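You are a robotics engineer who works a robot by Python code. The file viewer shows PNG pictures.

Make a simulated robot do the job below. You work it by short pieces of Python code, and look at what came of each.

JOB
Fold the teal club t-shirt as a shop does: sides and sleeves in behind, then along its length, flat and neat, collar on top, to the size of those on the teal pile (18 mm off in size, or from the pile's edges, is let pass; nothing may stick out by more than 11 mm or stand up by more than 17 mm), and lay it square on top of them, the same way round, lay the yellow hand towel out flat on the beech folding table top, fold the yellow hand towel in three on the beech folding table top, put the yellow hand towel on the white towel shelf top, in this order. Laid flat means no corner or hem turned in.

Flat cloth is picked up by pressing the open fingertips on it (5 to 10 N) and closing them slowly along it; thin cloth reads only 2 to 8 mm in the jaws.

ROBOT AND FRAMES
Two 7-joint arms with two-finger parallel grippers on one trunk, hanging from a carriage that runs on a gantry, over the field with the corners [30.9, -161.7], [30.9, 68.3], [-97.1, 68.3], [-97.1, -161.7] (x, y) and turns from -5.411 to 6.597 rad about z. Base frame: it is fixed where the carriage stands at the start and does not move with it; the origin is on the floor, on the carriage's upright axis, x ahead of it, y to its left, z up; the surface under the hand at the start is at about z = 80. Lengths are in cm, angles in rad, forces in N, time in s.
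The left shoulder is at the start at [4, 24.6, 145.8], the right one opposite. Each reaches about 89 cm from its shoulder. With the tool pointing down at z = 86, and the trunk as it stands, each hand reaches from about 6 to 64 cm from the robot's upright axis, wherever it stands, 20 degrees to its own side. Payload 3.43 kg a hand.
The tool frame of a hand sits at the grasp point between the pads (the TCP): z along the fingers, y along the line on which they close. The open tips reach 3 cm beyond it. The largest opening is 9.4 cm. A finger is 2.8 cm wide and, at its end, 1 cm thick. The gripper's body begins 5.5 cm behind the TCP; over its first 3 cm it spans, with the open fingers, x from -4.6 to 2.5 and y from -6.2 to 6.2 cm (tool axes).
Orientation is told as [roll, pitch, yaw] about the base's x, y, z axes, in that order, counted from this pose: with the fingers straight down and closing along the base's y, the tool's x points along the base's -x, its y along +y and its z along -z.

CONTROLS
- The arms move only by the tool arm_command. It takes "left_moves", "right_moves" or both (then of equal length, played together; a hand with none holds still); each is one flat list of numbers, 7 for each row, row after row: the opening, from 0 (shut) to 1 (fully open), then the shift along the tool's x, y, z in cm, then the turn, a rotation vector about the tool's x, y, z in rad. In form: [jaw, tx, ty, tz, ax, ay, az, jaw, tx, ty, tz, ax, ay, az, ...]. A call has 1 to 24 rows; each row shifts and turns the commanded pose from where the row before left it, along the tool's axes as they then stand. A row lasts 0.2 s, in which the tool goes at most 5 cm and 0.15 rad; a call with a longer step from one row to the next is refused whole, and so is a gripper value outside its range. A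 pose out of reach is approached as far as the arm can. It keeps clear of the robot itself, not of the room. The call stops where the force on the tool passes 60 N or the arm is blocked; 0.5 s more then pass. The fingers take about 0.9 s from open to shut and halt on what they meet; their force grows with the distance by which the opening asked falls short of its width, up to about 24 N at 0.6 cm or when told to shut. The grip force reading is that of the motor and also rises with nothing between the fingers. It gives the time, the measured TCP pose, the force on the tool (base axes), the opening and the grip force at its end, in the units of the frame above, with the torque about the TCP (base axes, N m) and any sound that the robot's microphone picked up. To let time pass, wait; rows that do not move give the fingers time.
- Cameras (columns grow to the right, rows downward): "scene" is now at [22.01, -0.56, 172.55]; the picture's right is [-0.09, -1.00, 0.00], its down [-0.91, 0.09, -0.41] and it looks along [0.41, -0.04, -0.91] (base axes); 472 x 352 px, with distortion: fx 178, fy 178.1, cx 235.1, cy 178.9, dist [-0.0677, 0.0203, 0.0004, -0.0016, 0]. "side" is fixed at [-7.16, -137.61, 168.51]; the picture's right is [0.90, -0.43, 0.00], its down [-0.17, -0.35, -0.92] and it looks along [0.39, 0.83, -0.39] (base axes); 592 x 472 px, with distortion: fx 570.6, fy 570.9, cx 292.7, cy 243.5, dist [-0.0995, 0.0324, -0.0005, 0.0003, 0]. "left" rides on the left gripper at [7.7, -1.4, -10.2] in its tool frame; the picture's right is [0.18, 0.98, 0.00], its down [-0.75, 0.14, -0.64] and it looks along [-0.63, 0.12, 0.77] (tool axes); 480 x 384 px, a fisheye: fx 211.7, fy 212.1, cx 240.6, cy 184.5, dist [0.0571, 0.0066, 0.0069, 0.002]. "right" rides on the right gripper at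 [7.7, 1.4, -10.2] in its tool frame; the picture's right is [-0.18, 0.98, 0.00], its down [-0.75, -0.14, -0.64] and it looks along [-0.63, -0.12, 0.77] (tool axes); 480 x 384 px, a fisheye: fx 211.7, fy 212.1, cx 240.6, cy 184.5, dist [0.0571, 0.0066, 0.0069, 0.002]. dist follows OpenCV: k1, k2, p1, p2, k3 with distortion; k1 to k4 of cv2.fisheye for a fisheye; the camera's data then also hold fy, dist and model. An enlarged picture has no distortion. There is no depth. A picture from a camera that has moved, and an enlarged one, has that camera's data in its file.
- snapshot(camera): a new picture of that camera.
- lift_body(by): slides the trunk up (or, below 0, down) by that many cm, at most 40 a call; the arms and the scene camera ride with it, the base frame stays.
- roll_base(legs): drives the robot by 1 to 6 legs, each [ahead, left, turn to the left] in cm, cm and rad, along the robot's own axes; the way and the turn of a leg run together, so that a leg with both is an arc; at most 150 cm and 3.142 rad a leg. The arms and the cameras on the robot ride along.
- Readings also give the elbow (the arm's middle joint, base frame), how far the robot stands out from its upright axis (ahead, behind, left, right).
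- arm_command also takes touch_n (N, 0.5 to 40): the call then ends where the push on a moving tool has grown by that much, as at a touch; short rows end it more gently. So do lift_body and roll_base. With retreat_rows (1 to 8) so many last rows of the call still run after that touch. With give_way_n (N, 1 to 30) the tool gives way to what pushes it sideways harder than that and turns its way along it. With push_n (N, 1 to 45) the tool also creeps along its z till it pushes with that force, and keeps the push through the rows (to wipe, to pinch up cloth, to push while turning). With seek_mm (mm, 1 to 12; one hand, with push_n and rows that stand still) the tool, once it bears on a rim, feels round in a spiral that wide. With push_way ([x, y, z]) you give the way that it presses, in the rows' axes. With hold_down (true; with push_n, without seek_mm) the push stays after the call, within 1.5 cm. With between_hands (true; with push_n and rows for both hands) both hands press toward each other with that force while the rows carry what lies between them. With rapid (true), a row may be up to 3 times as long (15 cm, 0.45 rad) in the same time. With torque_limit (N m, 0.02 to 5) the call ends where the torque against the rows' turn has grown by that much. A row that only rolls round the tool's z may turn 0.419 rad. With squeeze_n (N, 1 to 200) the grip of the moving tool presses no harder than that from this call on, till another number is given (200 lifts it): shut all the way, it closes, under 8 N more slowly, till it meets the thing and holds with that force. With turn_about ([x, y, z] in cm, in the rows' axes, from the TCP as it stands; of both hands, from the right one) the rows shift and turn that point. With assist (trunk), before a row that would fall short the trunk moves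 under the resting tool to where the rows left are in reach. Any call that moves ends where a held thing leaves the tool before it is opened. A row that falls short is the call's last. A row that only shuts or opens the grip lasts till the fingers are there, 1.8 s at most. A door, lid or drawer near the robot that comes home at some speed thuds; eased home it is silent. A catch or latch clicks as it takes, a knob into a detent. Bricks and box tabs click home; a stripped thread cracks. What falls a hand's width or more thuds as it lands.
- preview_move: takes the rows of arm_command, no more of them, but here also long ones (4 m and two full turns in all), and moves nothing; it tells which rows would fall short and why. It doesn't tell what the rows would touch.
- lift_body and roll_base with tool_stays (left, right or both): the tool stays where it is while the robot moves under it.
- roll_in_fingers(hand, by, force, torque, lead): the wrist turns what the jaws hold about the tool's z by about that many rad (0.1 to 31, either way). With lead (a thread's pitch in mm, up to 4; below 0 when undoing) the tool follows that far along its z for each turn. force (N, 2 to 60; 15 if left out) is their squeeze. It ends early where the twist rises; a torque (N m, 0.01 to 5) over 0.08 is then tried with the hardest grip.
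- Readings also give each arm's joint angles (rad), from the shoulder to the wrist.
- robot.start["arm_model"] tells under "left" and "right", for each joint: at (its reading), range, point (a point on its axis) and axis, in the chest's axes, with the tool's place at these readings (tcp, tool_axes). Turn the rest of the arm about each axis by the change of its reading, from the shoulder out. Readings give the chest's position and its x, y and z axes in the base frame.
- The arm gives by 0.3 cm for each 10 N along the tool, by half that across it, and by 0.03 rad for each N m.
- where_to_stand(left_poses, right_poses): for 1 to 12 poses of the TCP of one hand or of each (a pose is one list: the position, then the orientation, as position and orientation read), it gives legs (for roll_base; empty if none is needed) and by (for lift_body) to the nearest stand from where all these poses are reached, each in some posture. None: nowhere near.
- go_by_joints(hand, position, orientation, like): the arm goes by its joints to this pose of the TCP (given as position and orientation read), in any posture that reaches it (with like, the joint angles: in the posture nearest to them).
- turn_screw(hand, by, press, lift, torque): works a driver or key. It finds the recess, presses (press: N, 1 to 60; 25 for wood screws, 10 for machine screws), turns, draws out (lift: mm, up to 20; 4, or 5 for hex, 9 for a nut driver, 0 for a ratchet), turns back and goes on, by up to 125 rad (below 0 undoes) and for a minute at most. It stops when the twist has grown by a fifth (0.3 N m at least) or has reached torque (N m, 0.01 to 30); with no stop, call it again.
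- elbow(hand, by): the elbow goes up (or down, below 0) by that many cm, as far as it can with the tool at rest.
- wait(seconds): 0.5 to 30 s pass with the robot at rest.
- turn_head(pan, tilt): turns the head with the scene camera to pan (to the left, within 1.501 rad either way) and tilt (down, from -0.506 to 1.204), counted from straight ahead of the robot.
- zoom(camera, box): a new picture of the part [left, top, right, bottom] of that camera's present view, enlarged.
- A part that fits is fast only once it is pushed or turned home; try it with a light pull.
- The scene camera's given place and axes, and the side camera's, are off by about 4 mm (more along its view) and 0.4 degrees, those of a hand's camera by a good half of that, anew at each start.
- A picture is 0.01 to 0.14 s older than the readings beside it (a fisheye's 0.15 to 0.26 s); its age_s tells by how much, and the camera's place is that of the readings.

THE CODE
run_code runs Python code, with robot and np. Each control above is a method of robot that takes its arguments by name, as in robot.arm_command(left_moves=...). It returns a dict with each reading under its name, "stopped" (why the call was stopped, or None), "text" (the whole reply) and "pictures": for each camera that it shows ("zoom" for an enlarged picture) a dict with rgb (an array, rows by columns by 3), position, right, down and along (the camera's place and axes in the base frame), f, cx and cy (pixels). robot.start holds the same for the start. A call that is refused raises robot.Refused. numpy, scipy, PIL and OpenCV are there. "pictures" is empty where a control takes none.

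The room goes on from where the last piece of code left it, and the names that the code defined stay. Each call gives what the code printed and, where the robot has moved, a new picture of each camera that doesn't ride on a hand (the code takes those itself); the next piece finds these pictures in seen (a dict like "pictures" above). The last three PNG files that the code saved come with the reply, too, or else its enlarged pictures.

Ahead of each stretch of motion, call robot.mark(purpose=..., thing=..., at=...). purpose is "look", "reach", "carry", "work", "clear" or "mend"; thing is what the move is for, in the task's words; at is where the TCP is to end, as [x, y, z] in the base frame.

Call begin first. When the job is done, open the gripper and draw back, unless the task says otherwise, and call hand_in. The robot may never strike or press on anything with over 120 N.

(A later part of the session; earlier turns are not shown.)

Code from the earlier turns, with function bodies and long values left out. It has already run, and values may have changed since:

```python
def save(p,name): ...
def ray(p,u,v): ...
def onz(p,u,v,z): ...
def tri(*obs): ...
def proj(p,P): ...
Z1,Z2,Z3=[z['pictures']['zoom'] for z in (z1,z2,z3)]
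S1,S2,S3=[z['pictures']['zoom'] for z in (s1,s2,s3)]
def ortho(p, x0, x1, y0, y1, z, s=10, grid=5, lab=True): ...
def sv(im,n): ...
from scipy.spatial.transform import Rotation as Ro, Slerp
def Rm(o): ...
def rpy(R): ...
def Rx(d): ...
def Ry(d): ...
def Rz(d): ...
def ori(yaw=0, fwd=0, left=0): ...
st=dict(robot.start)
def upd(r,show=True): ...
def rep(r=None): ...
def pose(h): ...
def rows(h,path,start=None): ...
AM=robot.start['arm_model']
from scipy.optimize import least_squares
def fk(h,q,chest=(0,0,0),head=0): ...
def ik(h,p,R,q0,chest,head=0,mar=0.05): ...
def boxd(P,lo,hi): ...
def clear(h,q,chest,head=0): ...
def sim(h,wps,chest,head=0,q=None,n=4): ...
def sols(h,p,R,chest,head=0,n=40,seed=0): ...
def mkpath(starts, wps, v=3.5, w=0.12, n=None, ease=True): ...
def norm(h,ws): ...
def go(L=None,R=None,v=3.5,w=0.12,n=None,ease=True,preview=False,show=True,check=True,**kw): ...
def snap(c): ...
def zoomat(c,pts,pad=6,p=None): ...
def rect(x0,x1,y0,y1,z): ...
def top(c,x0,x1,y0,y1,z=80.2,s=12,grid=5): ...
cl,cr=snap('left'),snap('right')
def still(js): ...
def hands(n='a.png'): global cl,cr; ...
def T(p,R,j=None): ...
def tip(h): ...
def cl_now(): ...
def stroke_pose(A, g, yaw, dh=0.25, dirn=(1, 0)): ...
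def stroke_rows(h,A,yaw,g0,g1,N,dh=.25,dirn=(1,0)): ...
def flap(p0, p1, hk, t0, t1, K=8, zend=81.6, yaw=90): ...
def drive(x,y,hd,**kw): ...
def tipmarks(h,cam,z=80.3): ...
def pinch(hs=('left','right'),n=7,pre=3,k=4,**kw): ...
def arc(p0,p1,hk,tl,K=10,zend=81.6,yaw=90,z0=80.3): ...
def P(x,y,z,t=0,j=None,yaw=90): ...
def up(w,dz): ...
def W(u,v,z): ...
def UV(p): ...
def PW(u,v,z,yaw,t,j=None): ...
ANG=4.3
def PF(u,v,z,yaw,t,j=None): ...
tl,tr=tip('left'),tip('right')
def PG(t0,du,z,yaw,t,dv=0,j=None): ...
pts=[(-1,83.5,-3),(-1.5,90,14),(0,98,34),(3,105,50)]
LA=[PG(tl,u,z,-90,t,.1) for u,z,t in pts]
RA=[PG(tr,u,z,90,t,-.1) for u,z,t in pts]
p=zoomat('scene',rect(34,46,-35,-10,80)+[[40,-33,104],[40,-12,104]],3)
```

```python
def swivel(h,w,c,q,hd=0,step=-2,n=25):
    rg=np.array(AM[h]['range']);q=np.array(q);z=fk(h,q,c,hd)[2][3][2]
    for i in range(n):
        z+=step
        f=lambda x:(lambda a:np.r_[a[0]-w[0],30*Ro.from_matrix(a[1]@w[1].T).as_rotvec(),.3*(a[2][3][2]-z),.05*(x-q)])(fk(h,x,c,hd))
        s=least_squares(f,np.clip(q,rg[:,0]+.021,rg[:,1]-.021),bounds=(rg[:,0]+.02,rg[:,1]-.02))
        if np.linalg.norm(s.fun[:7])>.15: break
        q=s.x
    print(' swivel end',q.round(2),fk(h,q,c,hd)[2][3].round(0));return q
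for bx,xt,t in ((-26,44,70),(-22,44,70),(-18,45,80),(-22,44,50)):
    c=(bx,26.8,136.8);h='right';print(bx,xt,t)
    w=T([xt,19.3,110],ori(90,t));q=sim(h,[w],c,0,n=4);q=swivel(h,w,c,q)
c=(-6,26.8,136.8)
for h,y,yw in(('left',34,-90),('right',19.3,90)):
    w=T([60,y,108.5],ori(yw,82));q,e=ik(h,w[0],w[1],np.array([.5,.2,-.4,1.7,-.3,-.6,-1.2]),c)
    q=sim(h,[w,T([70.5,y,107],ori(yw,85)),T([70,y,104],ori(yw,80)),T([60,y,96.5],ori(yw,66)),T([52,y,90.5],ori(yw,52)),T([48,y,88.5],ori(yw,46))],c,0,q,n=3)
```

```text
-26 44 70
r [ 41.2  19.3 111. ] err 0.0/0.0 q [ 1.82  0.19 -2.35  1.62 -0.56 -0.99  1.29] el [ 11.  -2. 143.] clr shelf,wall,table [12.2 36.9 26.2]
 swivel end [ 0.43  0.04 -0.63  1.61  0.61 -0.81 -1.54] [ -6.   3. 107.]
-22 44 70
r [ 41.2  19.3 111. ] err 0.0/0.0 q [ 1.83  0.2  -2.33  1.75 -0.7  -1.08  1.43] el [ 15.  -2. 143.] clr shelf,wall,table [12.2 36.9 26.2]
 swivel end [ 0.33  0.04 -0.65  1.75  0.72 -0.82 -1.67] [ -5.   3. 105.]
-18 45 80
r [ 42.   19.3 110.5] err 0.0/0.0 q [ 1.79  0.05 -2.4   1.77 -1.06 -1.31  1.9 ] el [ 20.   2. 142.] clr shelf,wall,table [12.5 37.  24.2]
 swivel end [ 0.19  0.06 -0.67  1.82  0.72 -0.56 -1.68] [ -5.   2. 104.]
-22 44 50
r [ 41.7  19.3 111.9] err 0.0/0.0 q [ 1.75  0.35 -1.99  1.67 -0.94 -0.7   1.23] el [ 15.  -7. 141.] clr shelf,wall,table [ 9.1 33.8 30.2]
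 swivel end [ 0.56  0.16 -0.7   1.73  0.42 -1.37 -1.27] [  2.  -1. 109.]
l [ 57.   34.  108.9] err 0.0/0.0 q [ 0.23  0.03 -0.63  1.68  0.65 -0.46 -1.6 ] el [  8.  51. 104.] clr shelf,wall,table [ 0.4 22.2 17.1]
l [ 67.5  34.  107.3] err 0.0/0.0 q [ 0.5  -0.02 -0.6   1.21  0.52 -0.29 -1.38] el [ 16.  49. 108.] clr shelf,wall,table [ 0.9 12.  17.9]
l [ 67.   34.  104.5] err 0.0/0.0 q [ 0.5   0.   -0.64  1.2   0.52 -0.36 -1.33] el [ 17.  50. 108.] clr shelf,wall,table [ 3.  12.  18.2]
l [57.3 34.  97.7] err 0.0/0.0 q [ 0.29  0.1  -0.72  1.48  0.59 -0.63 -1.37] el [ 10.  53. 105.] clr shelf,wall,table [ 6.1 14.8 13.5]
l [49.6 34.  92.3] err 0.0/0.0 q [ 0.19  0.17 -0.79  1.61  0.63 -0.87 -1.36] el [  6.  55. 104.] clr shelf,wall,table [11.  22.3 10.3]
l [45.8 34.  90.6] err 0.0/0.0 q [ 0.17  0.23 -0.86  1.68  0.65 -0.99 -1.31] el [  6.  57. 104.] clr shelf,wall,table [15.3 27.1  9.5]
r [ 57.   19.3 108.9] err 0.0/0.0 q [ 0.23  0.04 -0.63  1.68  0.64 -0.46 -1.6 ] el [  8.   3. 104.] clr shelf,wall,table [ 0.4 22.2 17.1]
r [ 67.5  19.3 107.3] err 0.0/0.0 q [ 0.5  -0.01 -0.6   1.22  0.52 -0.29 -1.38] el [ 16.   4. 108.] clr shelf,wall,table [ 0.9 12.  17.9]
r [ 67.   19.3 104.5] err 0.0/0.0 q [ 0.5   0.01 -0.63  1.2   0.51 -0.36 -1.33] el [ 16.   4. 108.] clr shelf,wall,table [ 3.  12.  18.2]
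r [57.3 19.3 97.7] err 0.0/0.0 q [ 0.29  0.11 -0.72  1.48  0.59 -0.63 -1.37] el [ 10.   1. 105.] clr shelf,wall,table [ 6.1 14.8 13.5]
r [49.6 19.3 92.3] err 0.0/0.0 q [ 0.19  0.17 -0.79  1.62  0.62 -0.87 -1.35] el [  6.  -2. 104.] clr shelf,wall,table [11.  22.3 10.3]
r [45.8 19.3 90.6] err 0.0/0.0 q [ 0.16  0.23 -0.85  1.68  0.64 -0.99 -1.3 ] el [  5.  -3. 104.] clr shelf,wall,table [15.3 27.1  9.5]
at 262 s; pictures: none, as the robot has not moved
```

```python
cr=snap('right');HS=zoomat('side',rect(32,48,-35,-10,80)+[[40,-28,108],[40,-14,108]],3)
print('shoulder corner',tri((HS,342,351),(cr,357,71)),'hem corner',tri((HS,312,362),(cr,380,73)),'tip',tip('right'))
r=upd(robot.lift_body(by=7),False)
r=drive(-22,26.8,np.radians(2));cl_now()
tl,tr=tip('left'),tip('right');print(tl,tr);SEP=np.linalg.norm((tl-tr)[:2]);print(SEP)
YC=26.6;YA=1.0
def PP(x,z,t,side,j=None,yc=None,ya=None,sep=None):
    yc=YC if yc is None else yc;ya=YA if ya is None else ya;sep=SEP if sep is None else sep
    a=np.radians(ya);c=np.array([x,yc+(x-48)*np.tan(a)]);p=c+side*sep/2*np.array([-np.sin(a),np.cos(a)])
    return T([p[0],p[1],z],Rz(ya)@ori(-90*side,t,0),j)
def both(pts,**kw):
    k={a:kw.pop(a) for a in('yc','ya','sep') if a in kw}
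    return go(L=[PP(*p[:3],1,*p[3:],**k) for p in pts],R=[PP(*p[:3],-1,*p[3:],**k) for p in pts],**kw)
both([(36,111.5,58),(44,110,70)],v=2.2,w=.07)
r=upd(robot.elbow(hand='right',by=-38));cl_now();hands()
p=zoomat('scene',rect(42,70,14,40,85)+rect(42,70,14,40,80),3);save(p,'c.png')
p=zoomat('side',rect(36,70,14,40,80)+[[40,18,114]],3);save(p,'b.png')
```

```text
shoulder corner (array([ 40.74, -31.61,  85.75]), [0.03, 0.03]) hem corner (array([ 37.92, -32.04,  85.83]), [0.04, 0.04]) tip [ 40.81808421 -29.71299969 104.65781431]
l p [24.34, 34.98, 113.57] o [ 0.87  0.   -1.57] F [1.1, 0.8, 0.6] w 0.88 g 18.2 el [1.9, 68.2, 114.6]
r p [24.44, 20.13, 113.6] o [-0.87  0.    1.57] F [0.6, 0.3, -0.4] w 0.88 g 21.0 el [14.8, -0.5, 147.6]
t 267.0 base [-21.87, 27.23, 0.015] chest [-21.78, 27.29, 136.76]
left clear shelf,wall,table (26.4, 51.1, 28.5) [0.71, 0.569, -1.206, 2.288, 0.332, -1.695, -0.649]
right clear shelf,wall,table (26.4, 51.1, 31.9) [1.941, 0.194, -2.07, 2.248, -1.459, -0.744, 2.157]
[ 26.64070749  34.98530728 111.64471642] [ 26.73877988  20.1304682  111.67240801]
14.855162811663671
l p [40.99, 33.95, 111.07] o [ 1.22  0.   -1.55] F [-0.6, 1.1, -0.2] w 0.85 g 18.4 el [8.9, 65.9, 121.6]
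r p [41.29, 19.08, 111.09] o [-1.22  0.    1.58] F [-0.4, 0.6, -0.6] w 0.85 g 21.0 el [15.4, -4.1, 142.9]
t 269.8 base [-21.87, 27.27, 0.015] chest [-21.8, 27.32, 136.68]
l p [41.03, 33.92, 111.06] o [ 1.22  0.   -1.55] F [1.1, 0.1, -0.1] w 0.85 g 18.4 el [8.9, 65.8, 121.7]
r p [41.3, 19.09, 111.03] o [-1.22  0.    1.58] F [1.2, -0.6, -2.3] w 0.85 g 21.4 el [4.8, -10.5, 114.6]
t 272.5 base [-21.87, 27.26, 0.015] chest [-21.78, 27.3, 136.81]
left clear shelf,wall,table (12.3, 37.0, 26.2) [1.068, 0.492, -1.592, 1.747, 0.496, -1.22, -0.45]
right clear shelf,wall,table (12.1, 36.8, 26.2) [0.742, 0.503, -1.225, 1.791, 0.667, -1.079, -0.918]
at 273 s; pictures: scene, side, a.png, c.png, b.png
```

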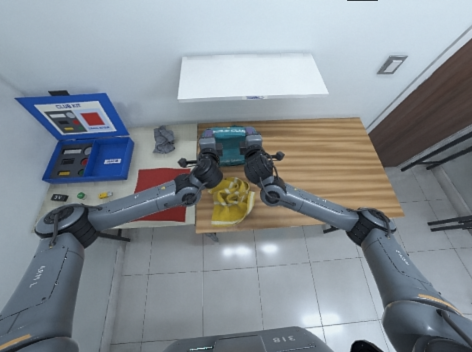

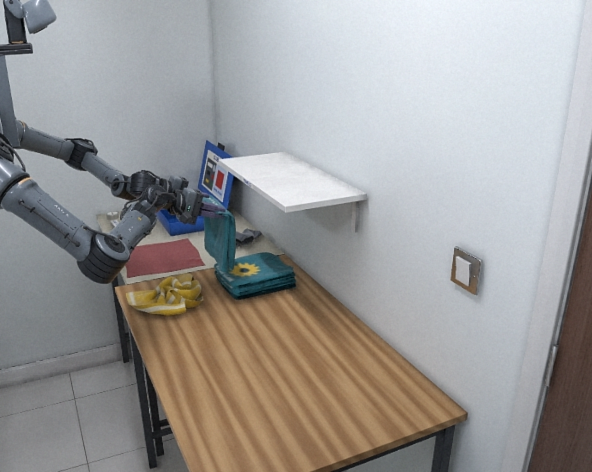

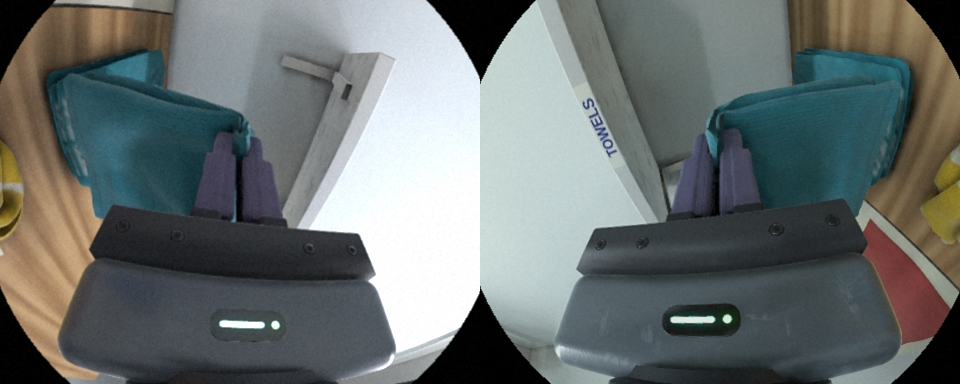

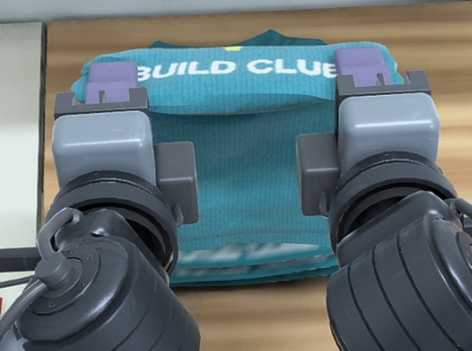

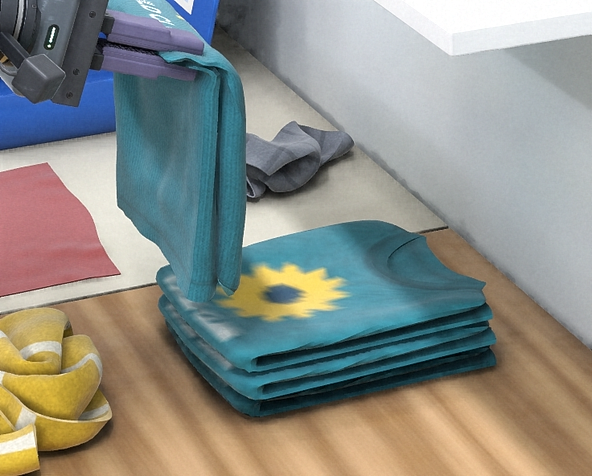

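```python
both([(46,107.2,86)],v=1.5,w=.06);cl_now()
hd=st['robot x, y, heading'][2];c0=np.array(st['chest position'])
cc=[[clear(h,st[h+'_joint angles'],c0+[d,0,0],hd) for d in(8,12,17)] for h in('left','right')];print(cc)
c=c0+[17,0,0]
for h,s in(('left',1),('right',-1)):
    q=sim(h,[PP(70.5,106.5,86,s),PP(70,104,80,s),PP(60,96.5,66,s),PP(48,88.5,46,s)],c,hd,n=3)
p=zoomat('side',rect(36,70,14,40,80)+[[40,18,120]],3);save(p,'b.png')
```

```text
l p [42.89, 34.0, 107.43] o [ 1.5  -0.   -1.56] F [-0.6, 0.4, 1.3] w 0.85 g 18.6 el [11.7, 60.7, 123.1]
r p [43.15, 19.1, 107.39] o [-1.5   0.    1.59] F [-1.0, -0.5, -1.8] w 0.85 g 20.8 el [4.9, -8.2, 113.5]
t 275.2 base [-21.87, 27.27, 0.015] chest [-21.79, 27.31, 136.81]
left clear shelf,wall,table (13.0, 36.6, 20.0) [1.19, 0.319, -2.068, 1.452, 1.073, -1.079, -0.497]
right clear shelf,wall,table (12.9, 36.5, 19.3) [0.742, 0.433, -1.417, 1.538, 0.977, -0.705, -0.948]
[[(6.0, 28.6, 20.0), (3.2, 24.6, 20.0), (2.2, 19.6, 20.0)], [(5.9, 28.5, 19.3), (3.2, 24.5, 19.3), (2.3, 19.5, 19.3)]]
l [ 67.4  34.4 106.7] err 0.0/0.0 q [ 1.09  0.28 -1.81  1.18  0.76 -0.86 -0.36] el [ 28.  59. 121.] clr shelf,wall,table [ 2.4 12.2 19.5]
l [ 66.9  34.4 104.5] err 0.0/0.0 q [ 1.02  0.3  -1.68  1.21  0.64 -0.85 -0.4 ] el [ 27.  59. 119.] clr shelf,wall,table [ 3.4 12.1 18.2]
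l [57.1 34.2 97.7] err 0.0/0.0 q [ 0.87  0.41 -1.63  1.5   0.61 -1.02 -0.48] el [ 23.  63. 116.] clr shelf,wall,table [ 6.1 15.  13.5]
l [45.7 34.  90.6] err 0.0/0.0 q [ 0.61  0.49 -1.43  1.72  0.35 -1.19 -0.45] el [ 17.  65. 111.] clr shelf,wall,table [11.5 23.4  9.5]
r [ 67.6  19.5 106.7] err 0.0/0.0 q [ 0.78  0.3  -1.29  1.24  0.75 -0.58 -0.8 ] el [ 24.  -4. 114.] clr shelf,wall,table [ 2.5 12.  19.4]
r [ 67.2  19.5 104.5] err 0.0/0.0 q [ 0.75  0.31 -1.23  1.26  0.65 -0.63 -0.8 ] el [ 23.  -4. 113.] clr shelf,wall,table [ 3.4 11.9 18.2]
r [57.4 19.3 97.7] err 0.0/0.0 q [ 0.58  0.41 -1.23  1.54  0.65 -0.85 -0.86] el [ 18.  -8. 110.] clr shelf,wall,table [ 6.1 14.7 13.5]
r [46.  19.1 90.6] err 0.0/0.0 q [ 0.38  0.49 -1.17  1.75  0.48 -1.1  -0.8 ] el [ 13. -10. 108.] clr shelf,wall,table [11.5 23.2  9.5]
at 276 s; pictures: scene, side, b.png
```

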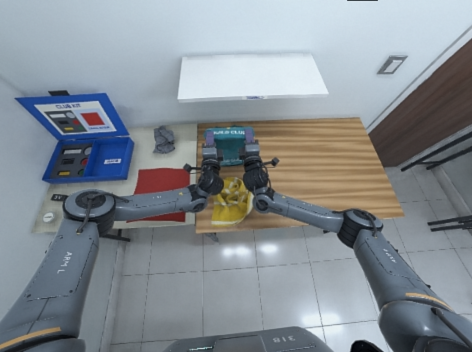

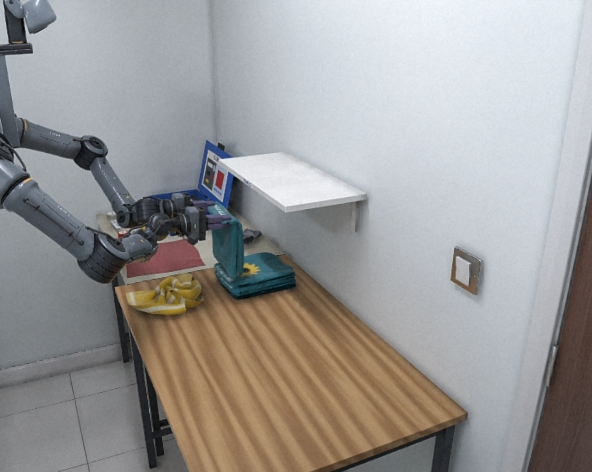

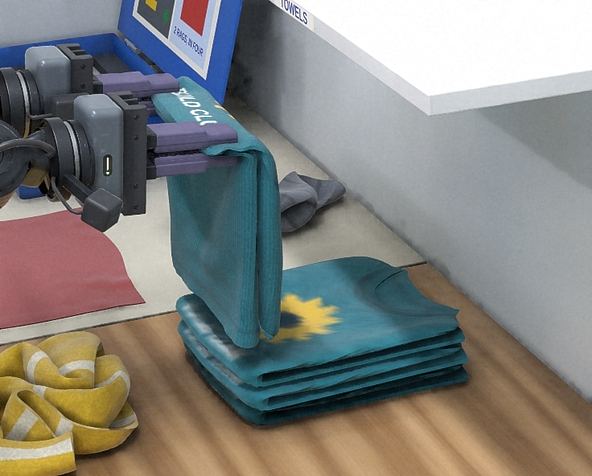

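```python
r=upd(robot.roll_base(legs=[[17,-0.3,0]]));cl_now()
assert not r['stopped']
both([(69,106.8,86)],v=1.5);cl_now();hands()
p=zoomat('side',rect(44,75,14,40,80)+[[50,18,120]],3);save(p,'b.png')
sv(np.hstack([ortho(cl,38,76,24,44,85.2,18,2),ortho(cr,38,76,10,30,85.2,18,2)]),'c.png')
```

```text
l p [60.04, 33.74, 107.44] o [ 1.5  -0.   -1.56] F [1.0, 1.2, -0.9] w 0.85 g 18.7 el [28.9, 60.5, 123.1]
r p [60.25, 18.84, 107.43] o [-1.5   0.    1.58] F [0.1, -0.9, -1.2] w 0.85 g 19.8 el [21.9, -8.3, 113.5]
t 277.4 base [-4.88, 27.09, 0.015] chest [-4.67, 27.32, 136.81]
left clear shelf,wall,table (2.2, 19.5, 19.9) [1.189, 0.321, -2.068, 1.452, 1.072, -1.079, -0.496]
right clear shelf,wall,table (2.3, 19.4, 19.3) [0.742, 0.433, -1.417, 1.539, 0.977, -0.707, -0.948]
l p [65.89, 34.31, 106.98] o [ 1.5  -0.   -1.55] F [-1.3, 0.9, 0.5] w 0.85 g 18.7 el [28.7, 59.6, 122.0]
r p [66.14, 19.52, 106.95] o [-1.5   0.    1.58] F [0.7, -1.1, -2.1] w 0.85 g 21.2 el [23.8, -5.2, 114.1]
t 279.3 base [-4.83, 27.09, 0.015] chest [-4.65, 27.33, 136.81]
left clear shelf,wall,table (2.7, 13.7, 19.7) [1.141, 0.298, -1.908, 1.257, 0.798, -0.942, -0.333]
right clear shelf,wall,table (2.7, 13.5, 19.7) [0.791, 0.339, -1.344, 1.309, 0.796, -0.635, -0.808]
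at 280 s; pictures: scene, side, a.png, b.png, c.png
```

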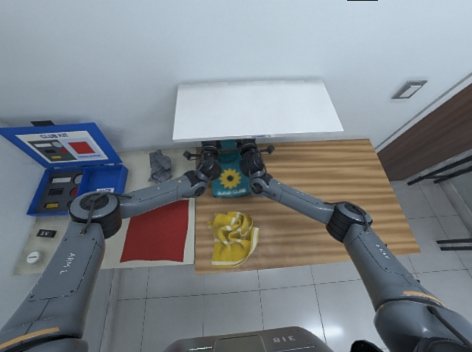

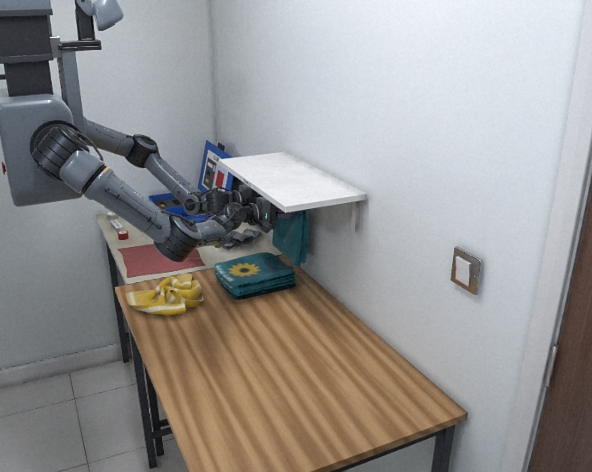

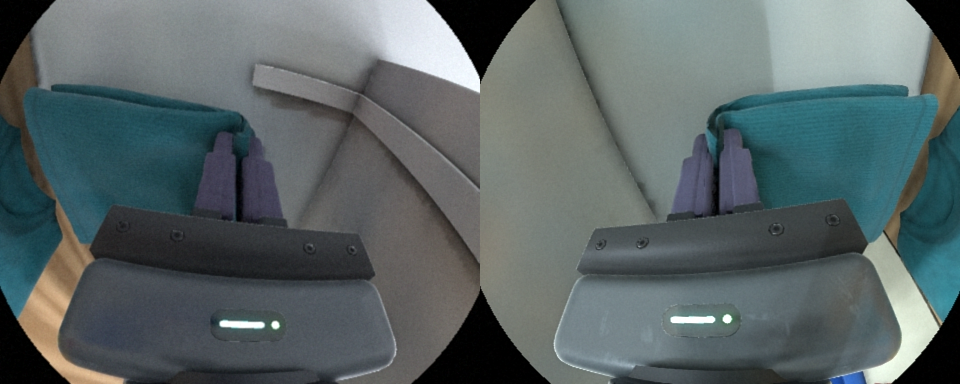

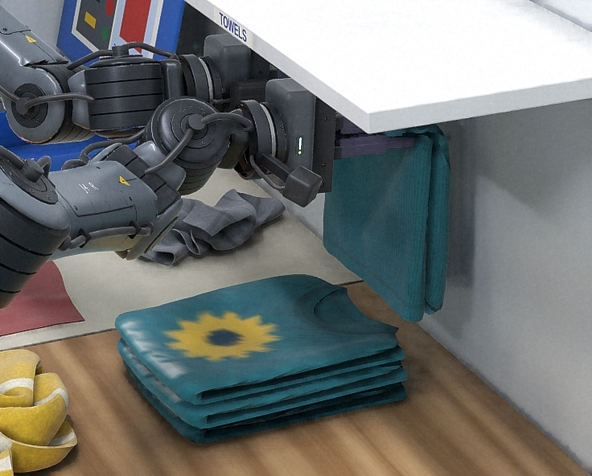

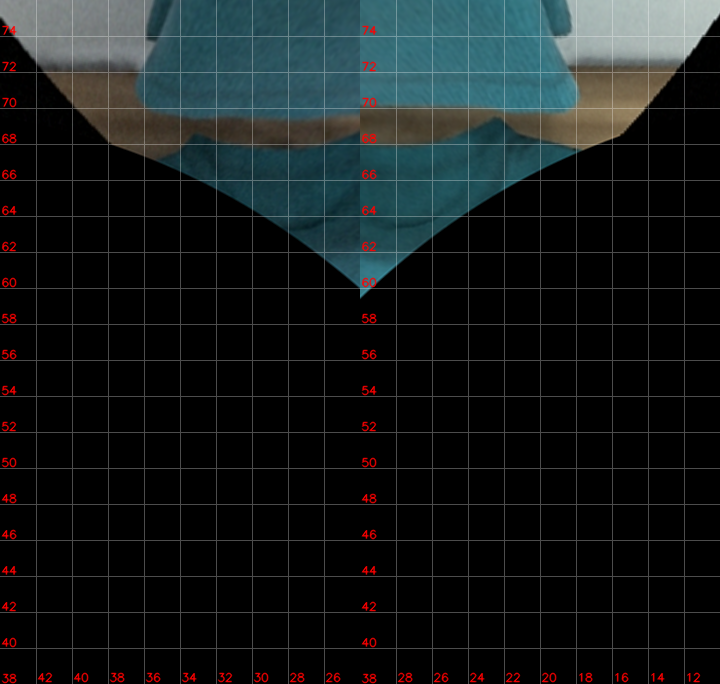

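```python
YC=26.6;YA=2.5
both([(68.3,105.6,85),(66.6,103.6,81),(62.8,100.3,73),(57.5,95.3,61),(53,90.8,50),(50.8,88.4,46)],v=1.5,w=.06)
cl_now();hands()
p=zoomat('side',rect(42,72,14,40,80)+[[45,18,96]],3);save(p,'b.png')
sv(top('scene',38,76,10,44,86.6,18),'c.png')
```

```text
l p [48.4, 34.13, 90.49] o [ 0.81  0.01 -1.53] F [1.1, 0.6, 1.9] w 0.85 g 18.1 el [19.0, 64.8, 112.5]
r p [49.04, 19.14, 90.51] o [-0.81 -0.    1.62] F [1.2, 0.9, -1.0] w 0.85 g 20.4 el [14.5, -10.4, 109.1]
t 284.6 base [-4.83, 27.09, 0.015] chest [-4.64, 27.32, 136.75]
left clear shelf,wall,table (16.0, 26.5, 9.3) [0.682, 0.468, -1.438, 1.648, 0.178, -1.187, -0.269]
right clear shelf,wall,table (15.4, 25.9, 9.4) [0.442, 0.489, -1.14, 1.688, 0.274, -1.061, -0.646]
at 285 s; pictures: scene, side, a.png, b.png, c.png
```

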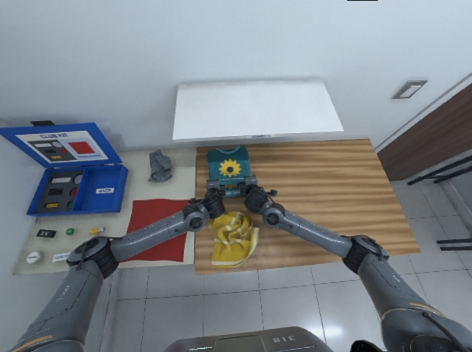

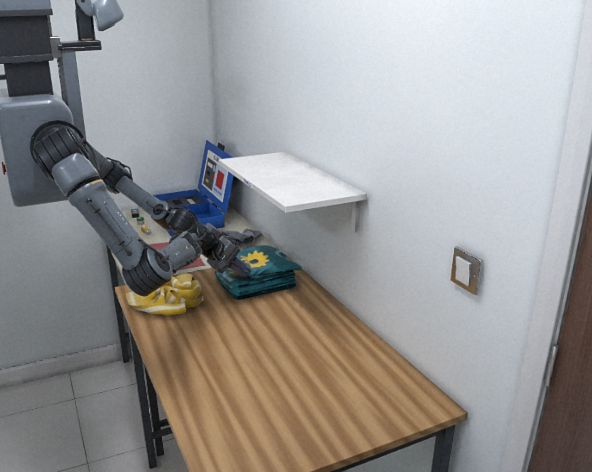

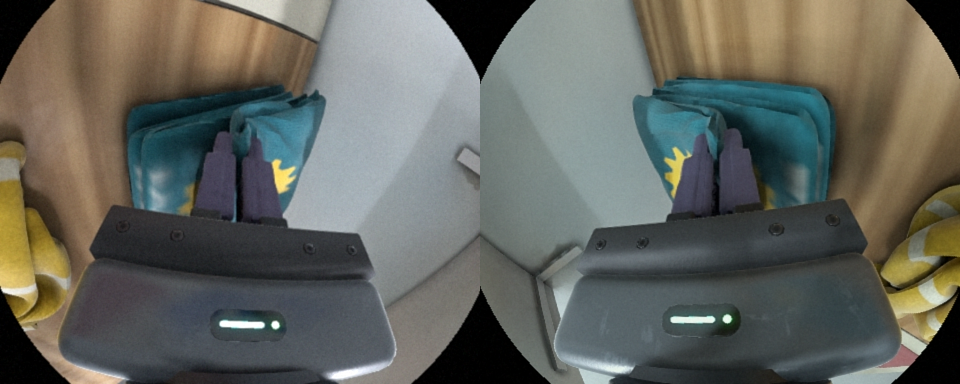

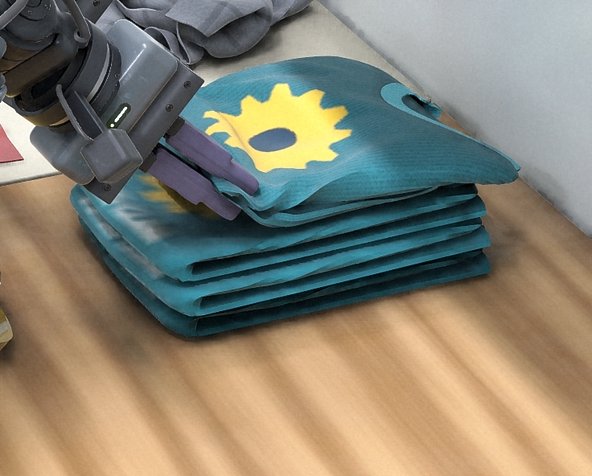

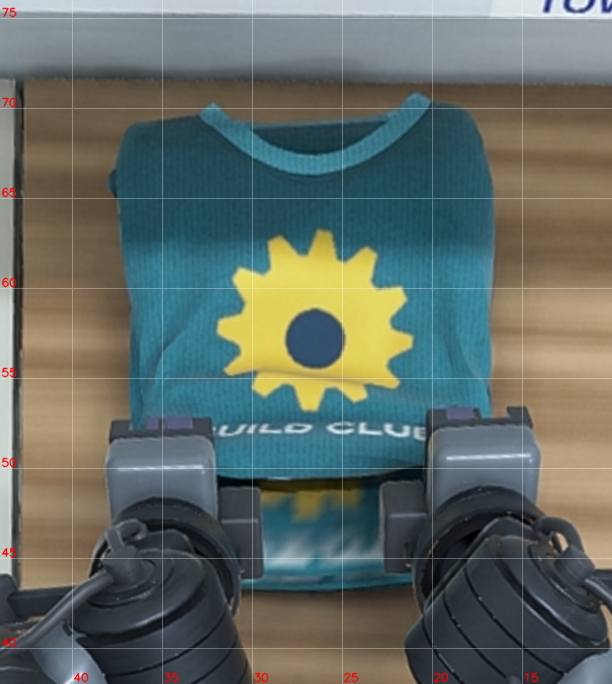

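```python
YC=26.8
both([(47.6,88.0,46)],v=.7)
cl_now();hands()
p=zoomat('side',rect(42,72,14,40,80)+[[45,18,92]],3);save(p,'b.png')
sv(top('scene',38,76,10,44,86.8,18),'c.png')
```

```text
l p [45.07, 34.1, 90.1] o [ 0.8  -0.   -1.53] F [2.1, 0.9, 1.2] w 0.85 g 18.6 el [18.8, 65.9, 112.9]
r p [45.8, 19.29, 90.09] o [-0.8   0.    1.62] F [1.4, -0.3, -1.3] w 0.85 g 20.9 el [14.0, -11.5, 109.4]
t 287.4 base [-4.83, 27.09, 0.015] chest [-4.63, 27.32, 136.75]
left clear shelf,wall,table (17.7, 29.8, 9.0) [0.696, 0.503, -1.543, 1.728, 0.271, -1.229, -0.26]
right clear shelf,wall,table (17.3, 29.1, 9.1) [0.442, 0.529, -1.244, 1.758, 0.4, -1.1, -0.674]
at 288 s; pictures: scene, side, a.png, b.png, c.png
```

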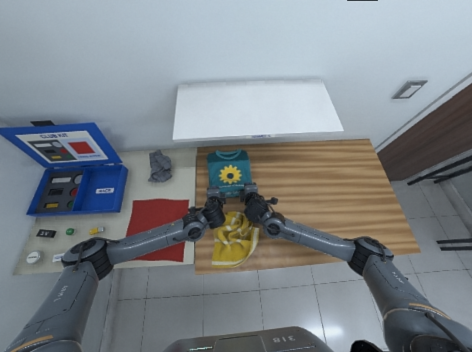

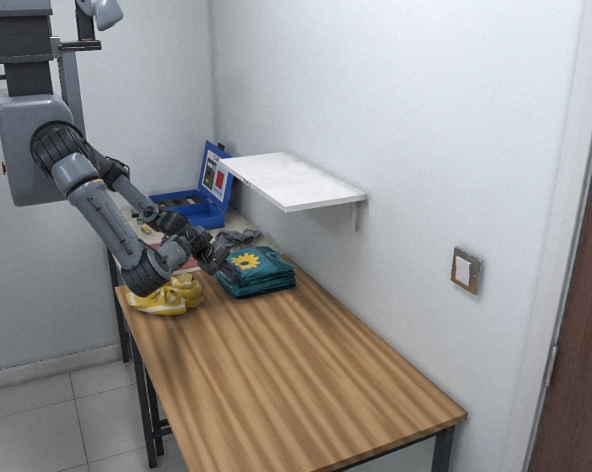

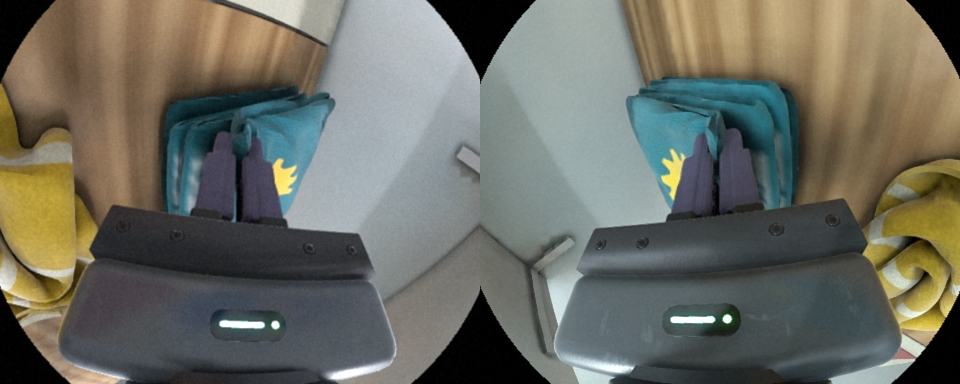

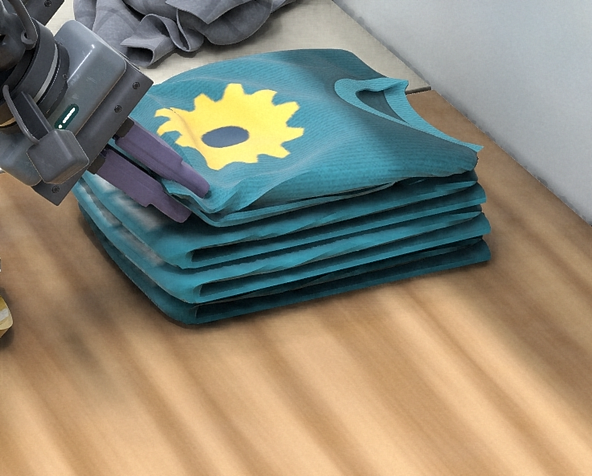

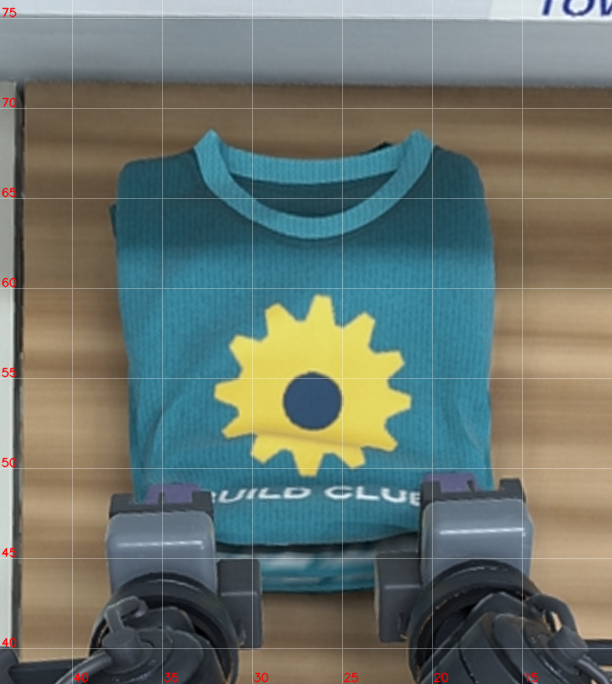

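```python
robot.mark(purpose='clear',thing='folded teal club t-shirt',at=[35,34,96])
both([(47.4,88.4,46,.3)],n=3,show=False)
both([(44.5,88.6,48,.34),(41.5,90,48,.36),(37.5,94,40,.36)],v=1.2,w=.06)
cl_now();hands()
p=zoomat('side',rect(42,72,14,40,80)+[[45,18,92]],3);save(p,'b.png');FS=p
FZ=zoomat('scene',rect(40,74,12,42,86.8),2);sv(ortho(FZ,38,76,10,44,86.8,18),'c.png')
```

```text
l p [35.3, 33.64, 96.39] o [ 0.7   0.   -1.53] F [0.9, 1.7, -0.5] w 3.26 g 0.0 el [18.4, 68.2, 114.0]
r p [35.93, 18.87, 96.36] o [-0.69 -0.    1.62] F [1.8, -0.9, 0.3] w 3.26 g 0.2 el [15.3, -14.7, 112.0]
t 291.6 base [-4.83, 27.09, 0.015] chest [-4.63, 27.32, 136.75]
left clear shelf,wall,table (18.2, 38.6, 16.1) [0.721, 0.579, -1.648, 2.098, 0.473, -1.532, -0.387]
right clear shelf,wall,table (17.7, 38.1, 16.2) [0.55, 0.639, -1.531, 2.131, 0.857, -1.414, -0.908]
at 292 s; pictures: scene, side, a.png, b.png, c.png
```

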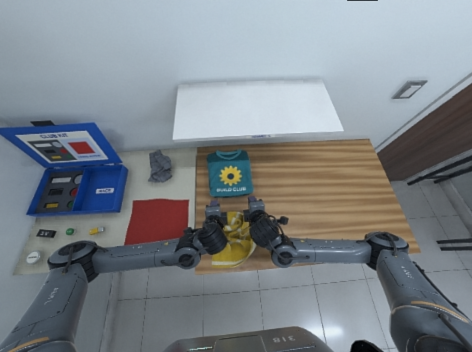

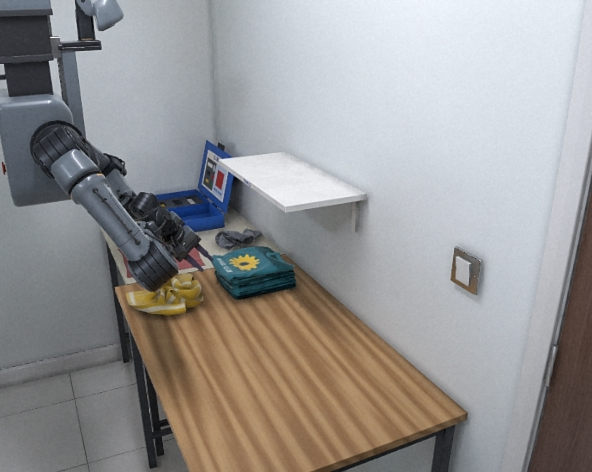

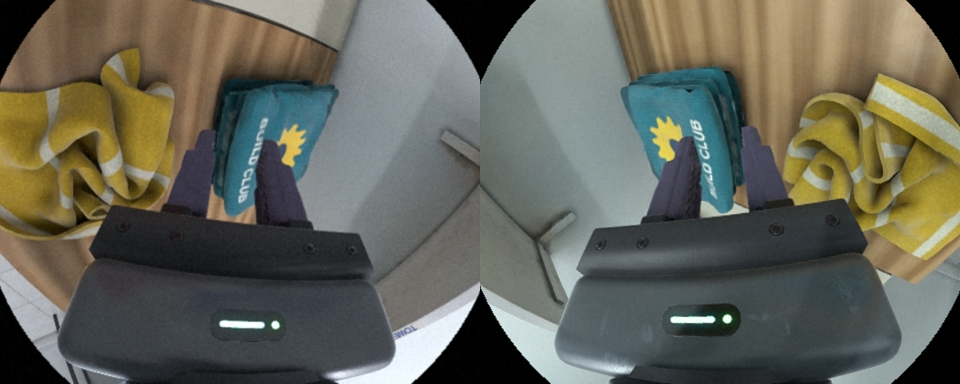

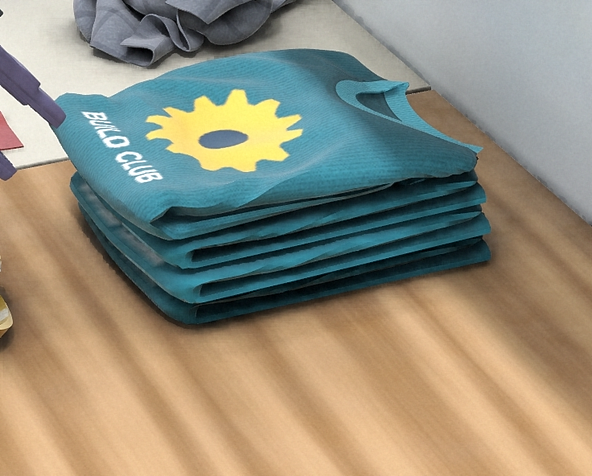

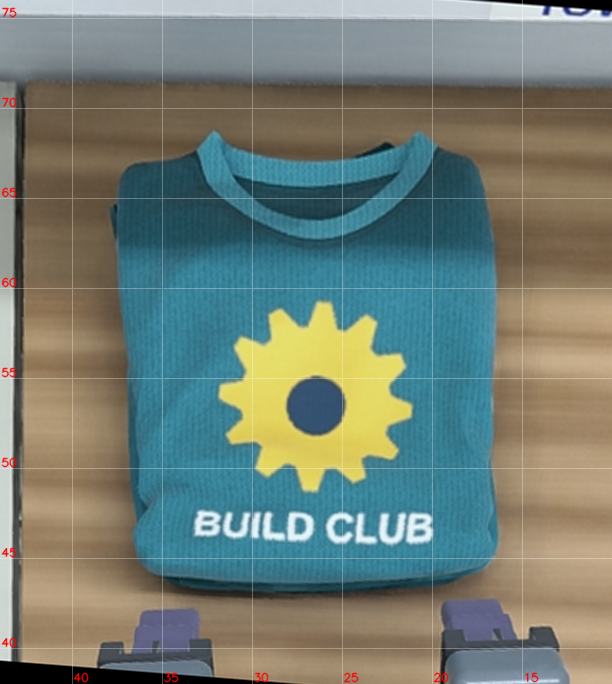

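```python
p1=robot.zoom(camera='left',box=[205,65,350,225])['pictures']['zoom'];p2=robot.zoom(camera='right',box=[130,55,280,220])['pictures']['zoom']
sv(np.hstack([p1['rgb'],p2['rgb']]),'a.png');HL,HR=p1,p2
save(FZ,'b.png');print(FZ['rgb'].shape,FZ['f'])
p=zoomat('side',rect(43,70,15,19,80)+rect(43,70,15,19,90),2);save(p,'c.png');FS2=p
```

```text
(351, 472, 3) 874.6
at 292 s; pictures: a.png, b.png, c.png
```

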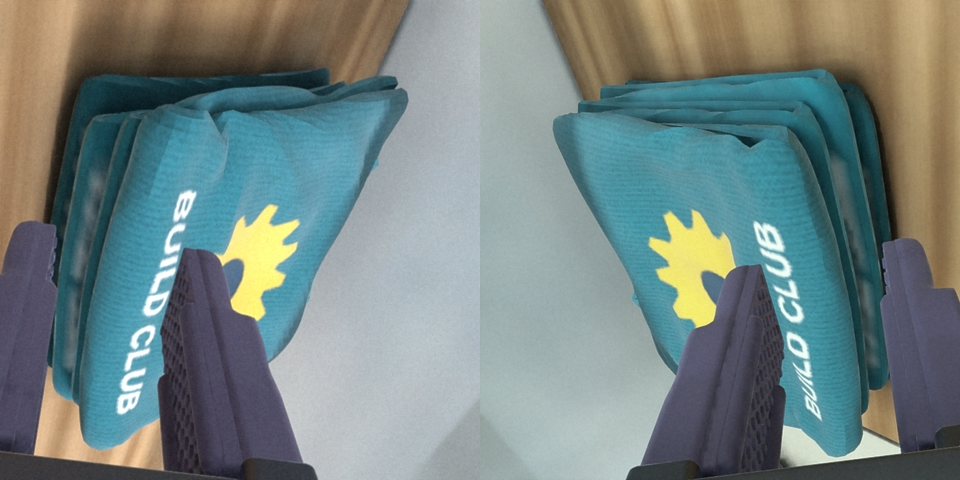

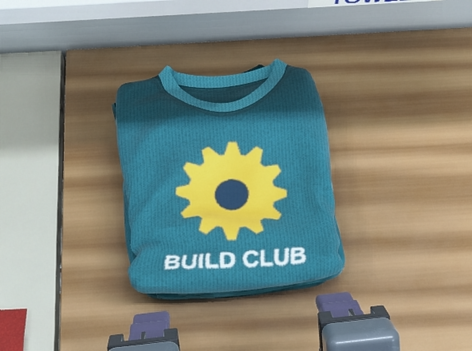

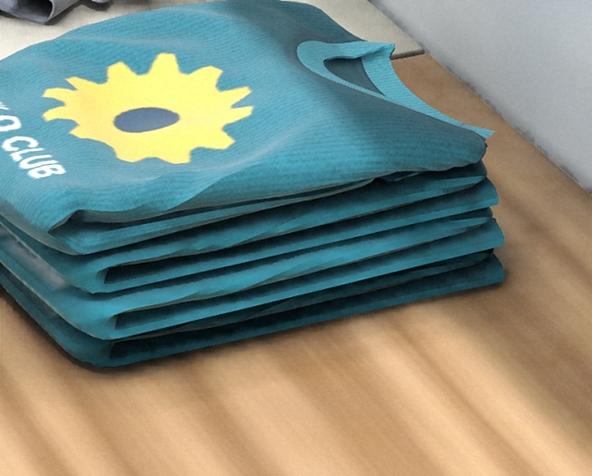

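```python
for k,(a,b) in {'gear':((231,193),(224,138)),'tipL':((167,67),(408,82)),'tipR':((277,60),(484,147)),'B1':((171,263),(93,118)),'B2':((298,256),(149,177)),'shR':((306,68),(477,155)),'cornerR':((344,268),(150,228)),'collar bottom':((222,111),(338,93))}.items():
    print(k,tri((FZ,*a),(FS,*b)))
# gear teeth by contour
def teeth(p):
    im=p['rgb'].astype(int);m=((im[...,0]>im[...,2]+50)&(im[...,1]>im[...,2]+45)&(im[...,1]>120)&(im[...,0]-im[...,1]<45)).astype(np.uint8)
    return m
from scipy.ndimage import gaussian_filter as gf
def hp(im):
    g=im.astype(float).mean(2);g=gf(g,.8)-gf(g,6);return g/np.sqrt(gf(g*g,10)+1e-2)
def sweep(A,B,box,zs,s=10,off=(0,0,0),sig=12):
    B=dict(B);B['position']=B['position']+np.array(off);sc_=[]
    for z in zs:
        a,b=hp(ortho(A,*box,z,s,0)),hp(ortho(B,*box,z,s,0));sc_.append(gf(a*b,sig))
    sc_=np.array(sc_);return np.array(zs)[sc_.argmax(0)],sc_.max(0)
zs=np.arange(84,92,.1);box=(42,72,14,40)
zz,ss=sweep(FZ,FS,box,zs,off=(.75,-.1,0))
np.set_printoptions(linewidth=200)
for i in range(20,290,15): print('x=%.1f'%(72-i/10),' '.join(('%5.1f'%zz[i,j] if ss[i,j]>.25 else '    .') for j in range(30,245,20)))
print('y',[40-j/10 for j in range(30,245,20)])
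sv(np.hstack([ortho(FZ,*box,87.8,18,2),ortho(FS,*box,87.8,18,2)]),'a.png')
```

```text
gear (array([52.72, 26.51, 87.89]), [0.31, 0.31])
tipL (array([68.31, 32.13, 86.69]), [0.21, 0.21])
tipR (array([68.57, 20.64, 86.45]), [0.1, 0.1])
B1 (array([45.84, 32.48, 88.22]), [0.38, 0.38])
B2 (array([45.51, 20.86, 88.94]), [0.22, 0.22])
shR (array([66.72, 17.84, 87.43]), [0.1, 0.1])
cornerR (array([44.25, 16.68, 87.64]), [0.45, 0.45])
collar bottom (array([60.91, 26.8 , 89.44]), [0.27, 0.27])
x=70.0     .     .     .     .     .     .     .     .     .     .  84.0
x=68.5     .  86.7  85.4  85.4  85.6     .     .     .     .     .     .
x=67.0  87.3  86.9  86.7  85.5  86.3  86.7  86.7  86.9     .  87.4  84.0
x=65.5  87.4  87.3     .     .  86.7  87.2  87.0  87.1     .     .     .
x=64.0     .     .     .     .  87.7  88.5  88.6  91.5     .     .  84.7
x=62.5  88.0     .     .  88.4  88.6  88.7  91.5  91.5  88.7  88.2  84.7
x=61.0  91.1  88.5  89.5  89.1  88.7  89.1  89.2  89.0  89.0  89.7  87.3
x=59.5  89.3  89.5  89.6  89.6  88.7  88.4  88.4     .  89.8  90.0     .
x=58.0  89.2     .     .     .  88.7  88.4  88.4  88.5     .  90.5     .
x=56.5  89.3     .     .  88.7  88.7  88.4  88.4  88.3  87.8     .     .
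x=55.0  89.4     .     .  88.5  88.6  87.7  87.8  87.8  87.8     .  85.4
x=53.5  89.4  89.5     .  88.4  87.6  87.7  87.9  87.8  87.7  85.3  85.3
x=52.0  88.0     .     .  88.4  87.6  87.7  87.8  87.7  87.7  85.3  87.5
x=50.5     .     .     .  88.5  88.8  87.7  87.8  87.8     .     .     .
x=49.0     .     .     .  88.7  88.8  88.8  88.8  88.7     .     .     .
x=47.5     .     .  88.2  88.6  88.7  88.6  88.5  88.7  88.8     .  84.2
x=46.0     .     .  88.3  88.6  88.6  88.5  88.4  89.1  89.1     .     .
x=44.5     .     .     .     .  84.0  88.6  88.4  89.1  89.1     .     .
y [37.0, 35.0, 33.0, 31.0, 29.0, 27.0, 25.0, 23.0, 21.0, 19.0, 17.0]
at 292 s; pictures: a.png
```

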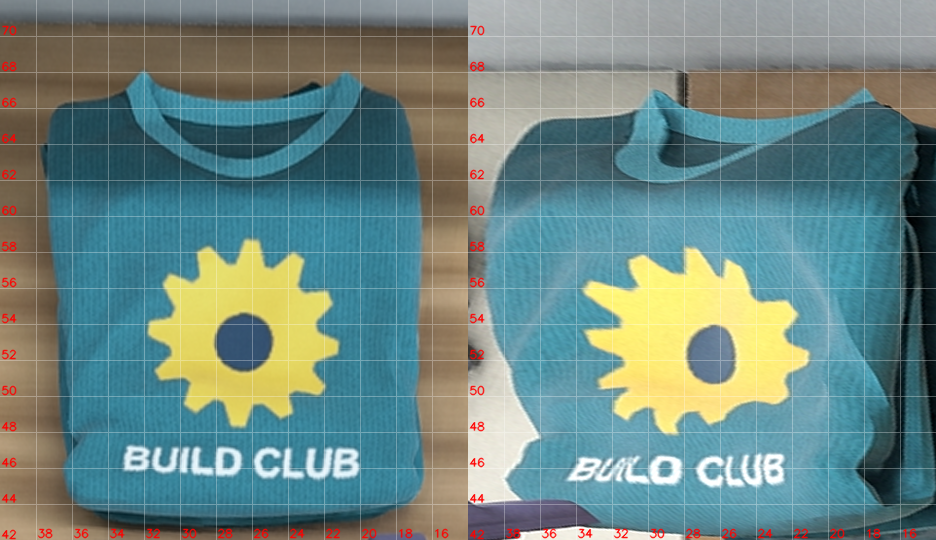

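```python
d25=(np.cos(np.radians(2.5)),np.sin(np.radians(2.5)))
AL,AR=[55.0,33.9,86.9],[55.6,19.9,86.9]
wl,wr=stroke_pose(AL,1.3,-87.5,.55,d25),stroke_pose(AR,1.3,92.5,.55,d25)
el,er=stroke_pose(AL,9.4,-87.5,.55,d25),stroke_pose(AR,9.4,92.5,.55,d25)
LA=[T([47,33.8,92],Rz(2.5)@ori(-90,36),.2),T([55.5,33.9,90.3],Rz(2.5)@ori(-90,26),.138),wl]
RA=[T([47.6,19.6,92],Rz(2.5)@ori(90,36),.2),T([56.1,19.9,90.3],Rz(2.5)@ori(90,26),.138),wr]
c=st['chest position'];hd=st['robot x, y, heading'][2]
q=sim('left',LA+[el],c,hd,n=3);q=sim('right',RA+[er],c,hd,n=3)
go(L=LA+[el],R=RA+[er],v=2,preview=True)
```

```text
l [45.2 33.7 94.4] err 0.0/0.0 q [ 0.37  0.37 -0.97  1.81  0.15 -1.38 -0.68] el [ 12.  62. 107.] clr shelf,wall,table [12.6 28.1 14.7]
l [54.2 33.8 93. ] err 0.0/0.0 q [ 0.43  0.06 -0.58  1.43 -0.14 -1.37 -0.82] el [ 15.  53. 107.] clr shelf,wall,table [ 3.6 17.6 14.6]
l [55.4 33.9 90.1] err 0.0/0.0 q [ 0.51 -0.07 -0.4   1.16 -0.28 -1.43 -0.86] el [ 18.  49. 109.] clr shelf,wall,table [ 3.2 14.5 13.1]
l [60.  34.1 90.2] err 0.0/0.0 q [ 0.84 -0.18 -0.25  0.6  -0.3  -1.39 -0.95] el [ 26.  46. 117.] clr shelf,wall,table [ 1.4  8.3 13.5]
r [45.8 19.5 94.4] err 0.0/0.0 q [ 0.21  0.32 -0.78  1.85  0.3  -1.31 -1.06] el [  9.  -6. 105.] clr shelf,wall,table [12.4 27.6 14.7]
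r [54.8 19.8 93. ] err 0.0/0.0 q [ 0.36  0.04 -0.47  1.46 -0.01 -1.36 -1.12] el [ 14.   3. 106.] clr shelf,wall,table [ 3.3 17.1 14.6]
r [56.  19.9 90.1] err 0.0/0.0 q [ 0.48 -0.07 -0.33  1.2  -0.14 -1.44 -1.12] el [ 18.   6. 108.] clr shelf,wall,table [ 3.  14.  13.1]
r [60.6 20.1 90.2] err 0.0/0.0 q [ 0.81 -0.16 -0.21  0.65 -0.2  -1.42 -1.14] el [ 26.   9. 116.] clr shelf,wall,table [ 1.7  7.7 13.5]
PREVIEW 16 every row is in reach
at 292 s; pictures: scene, side
```

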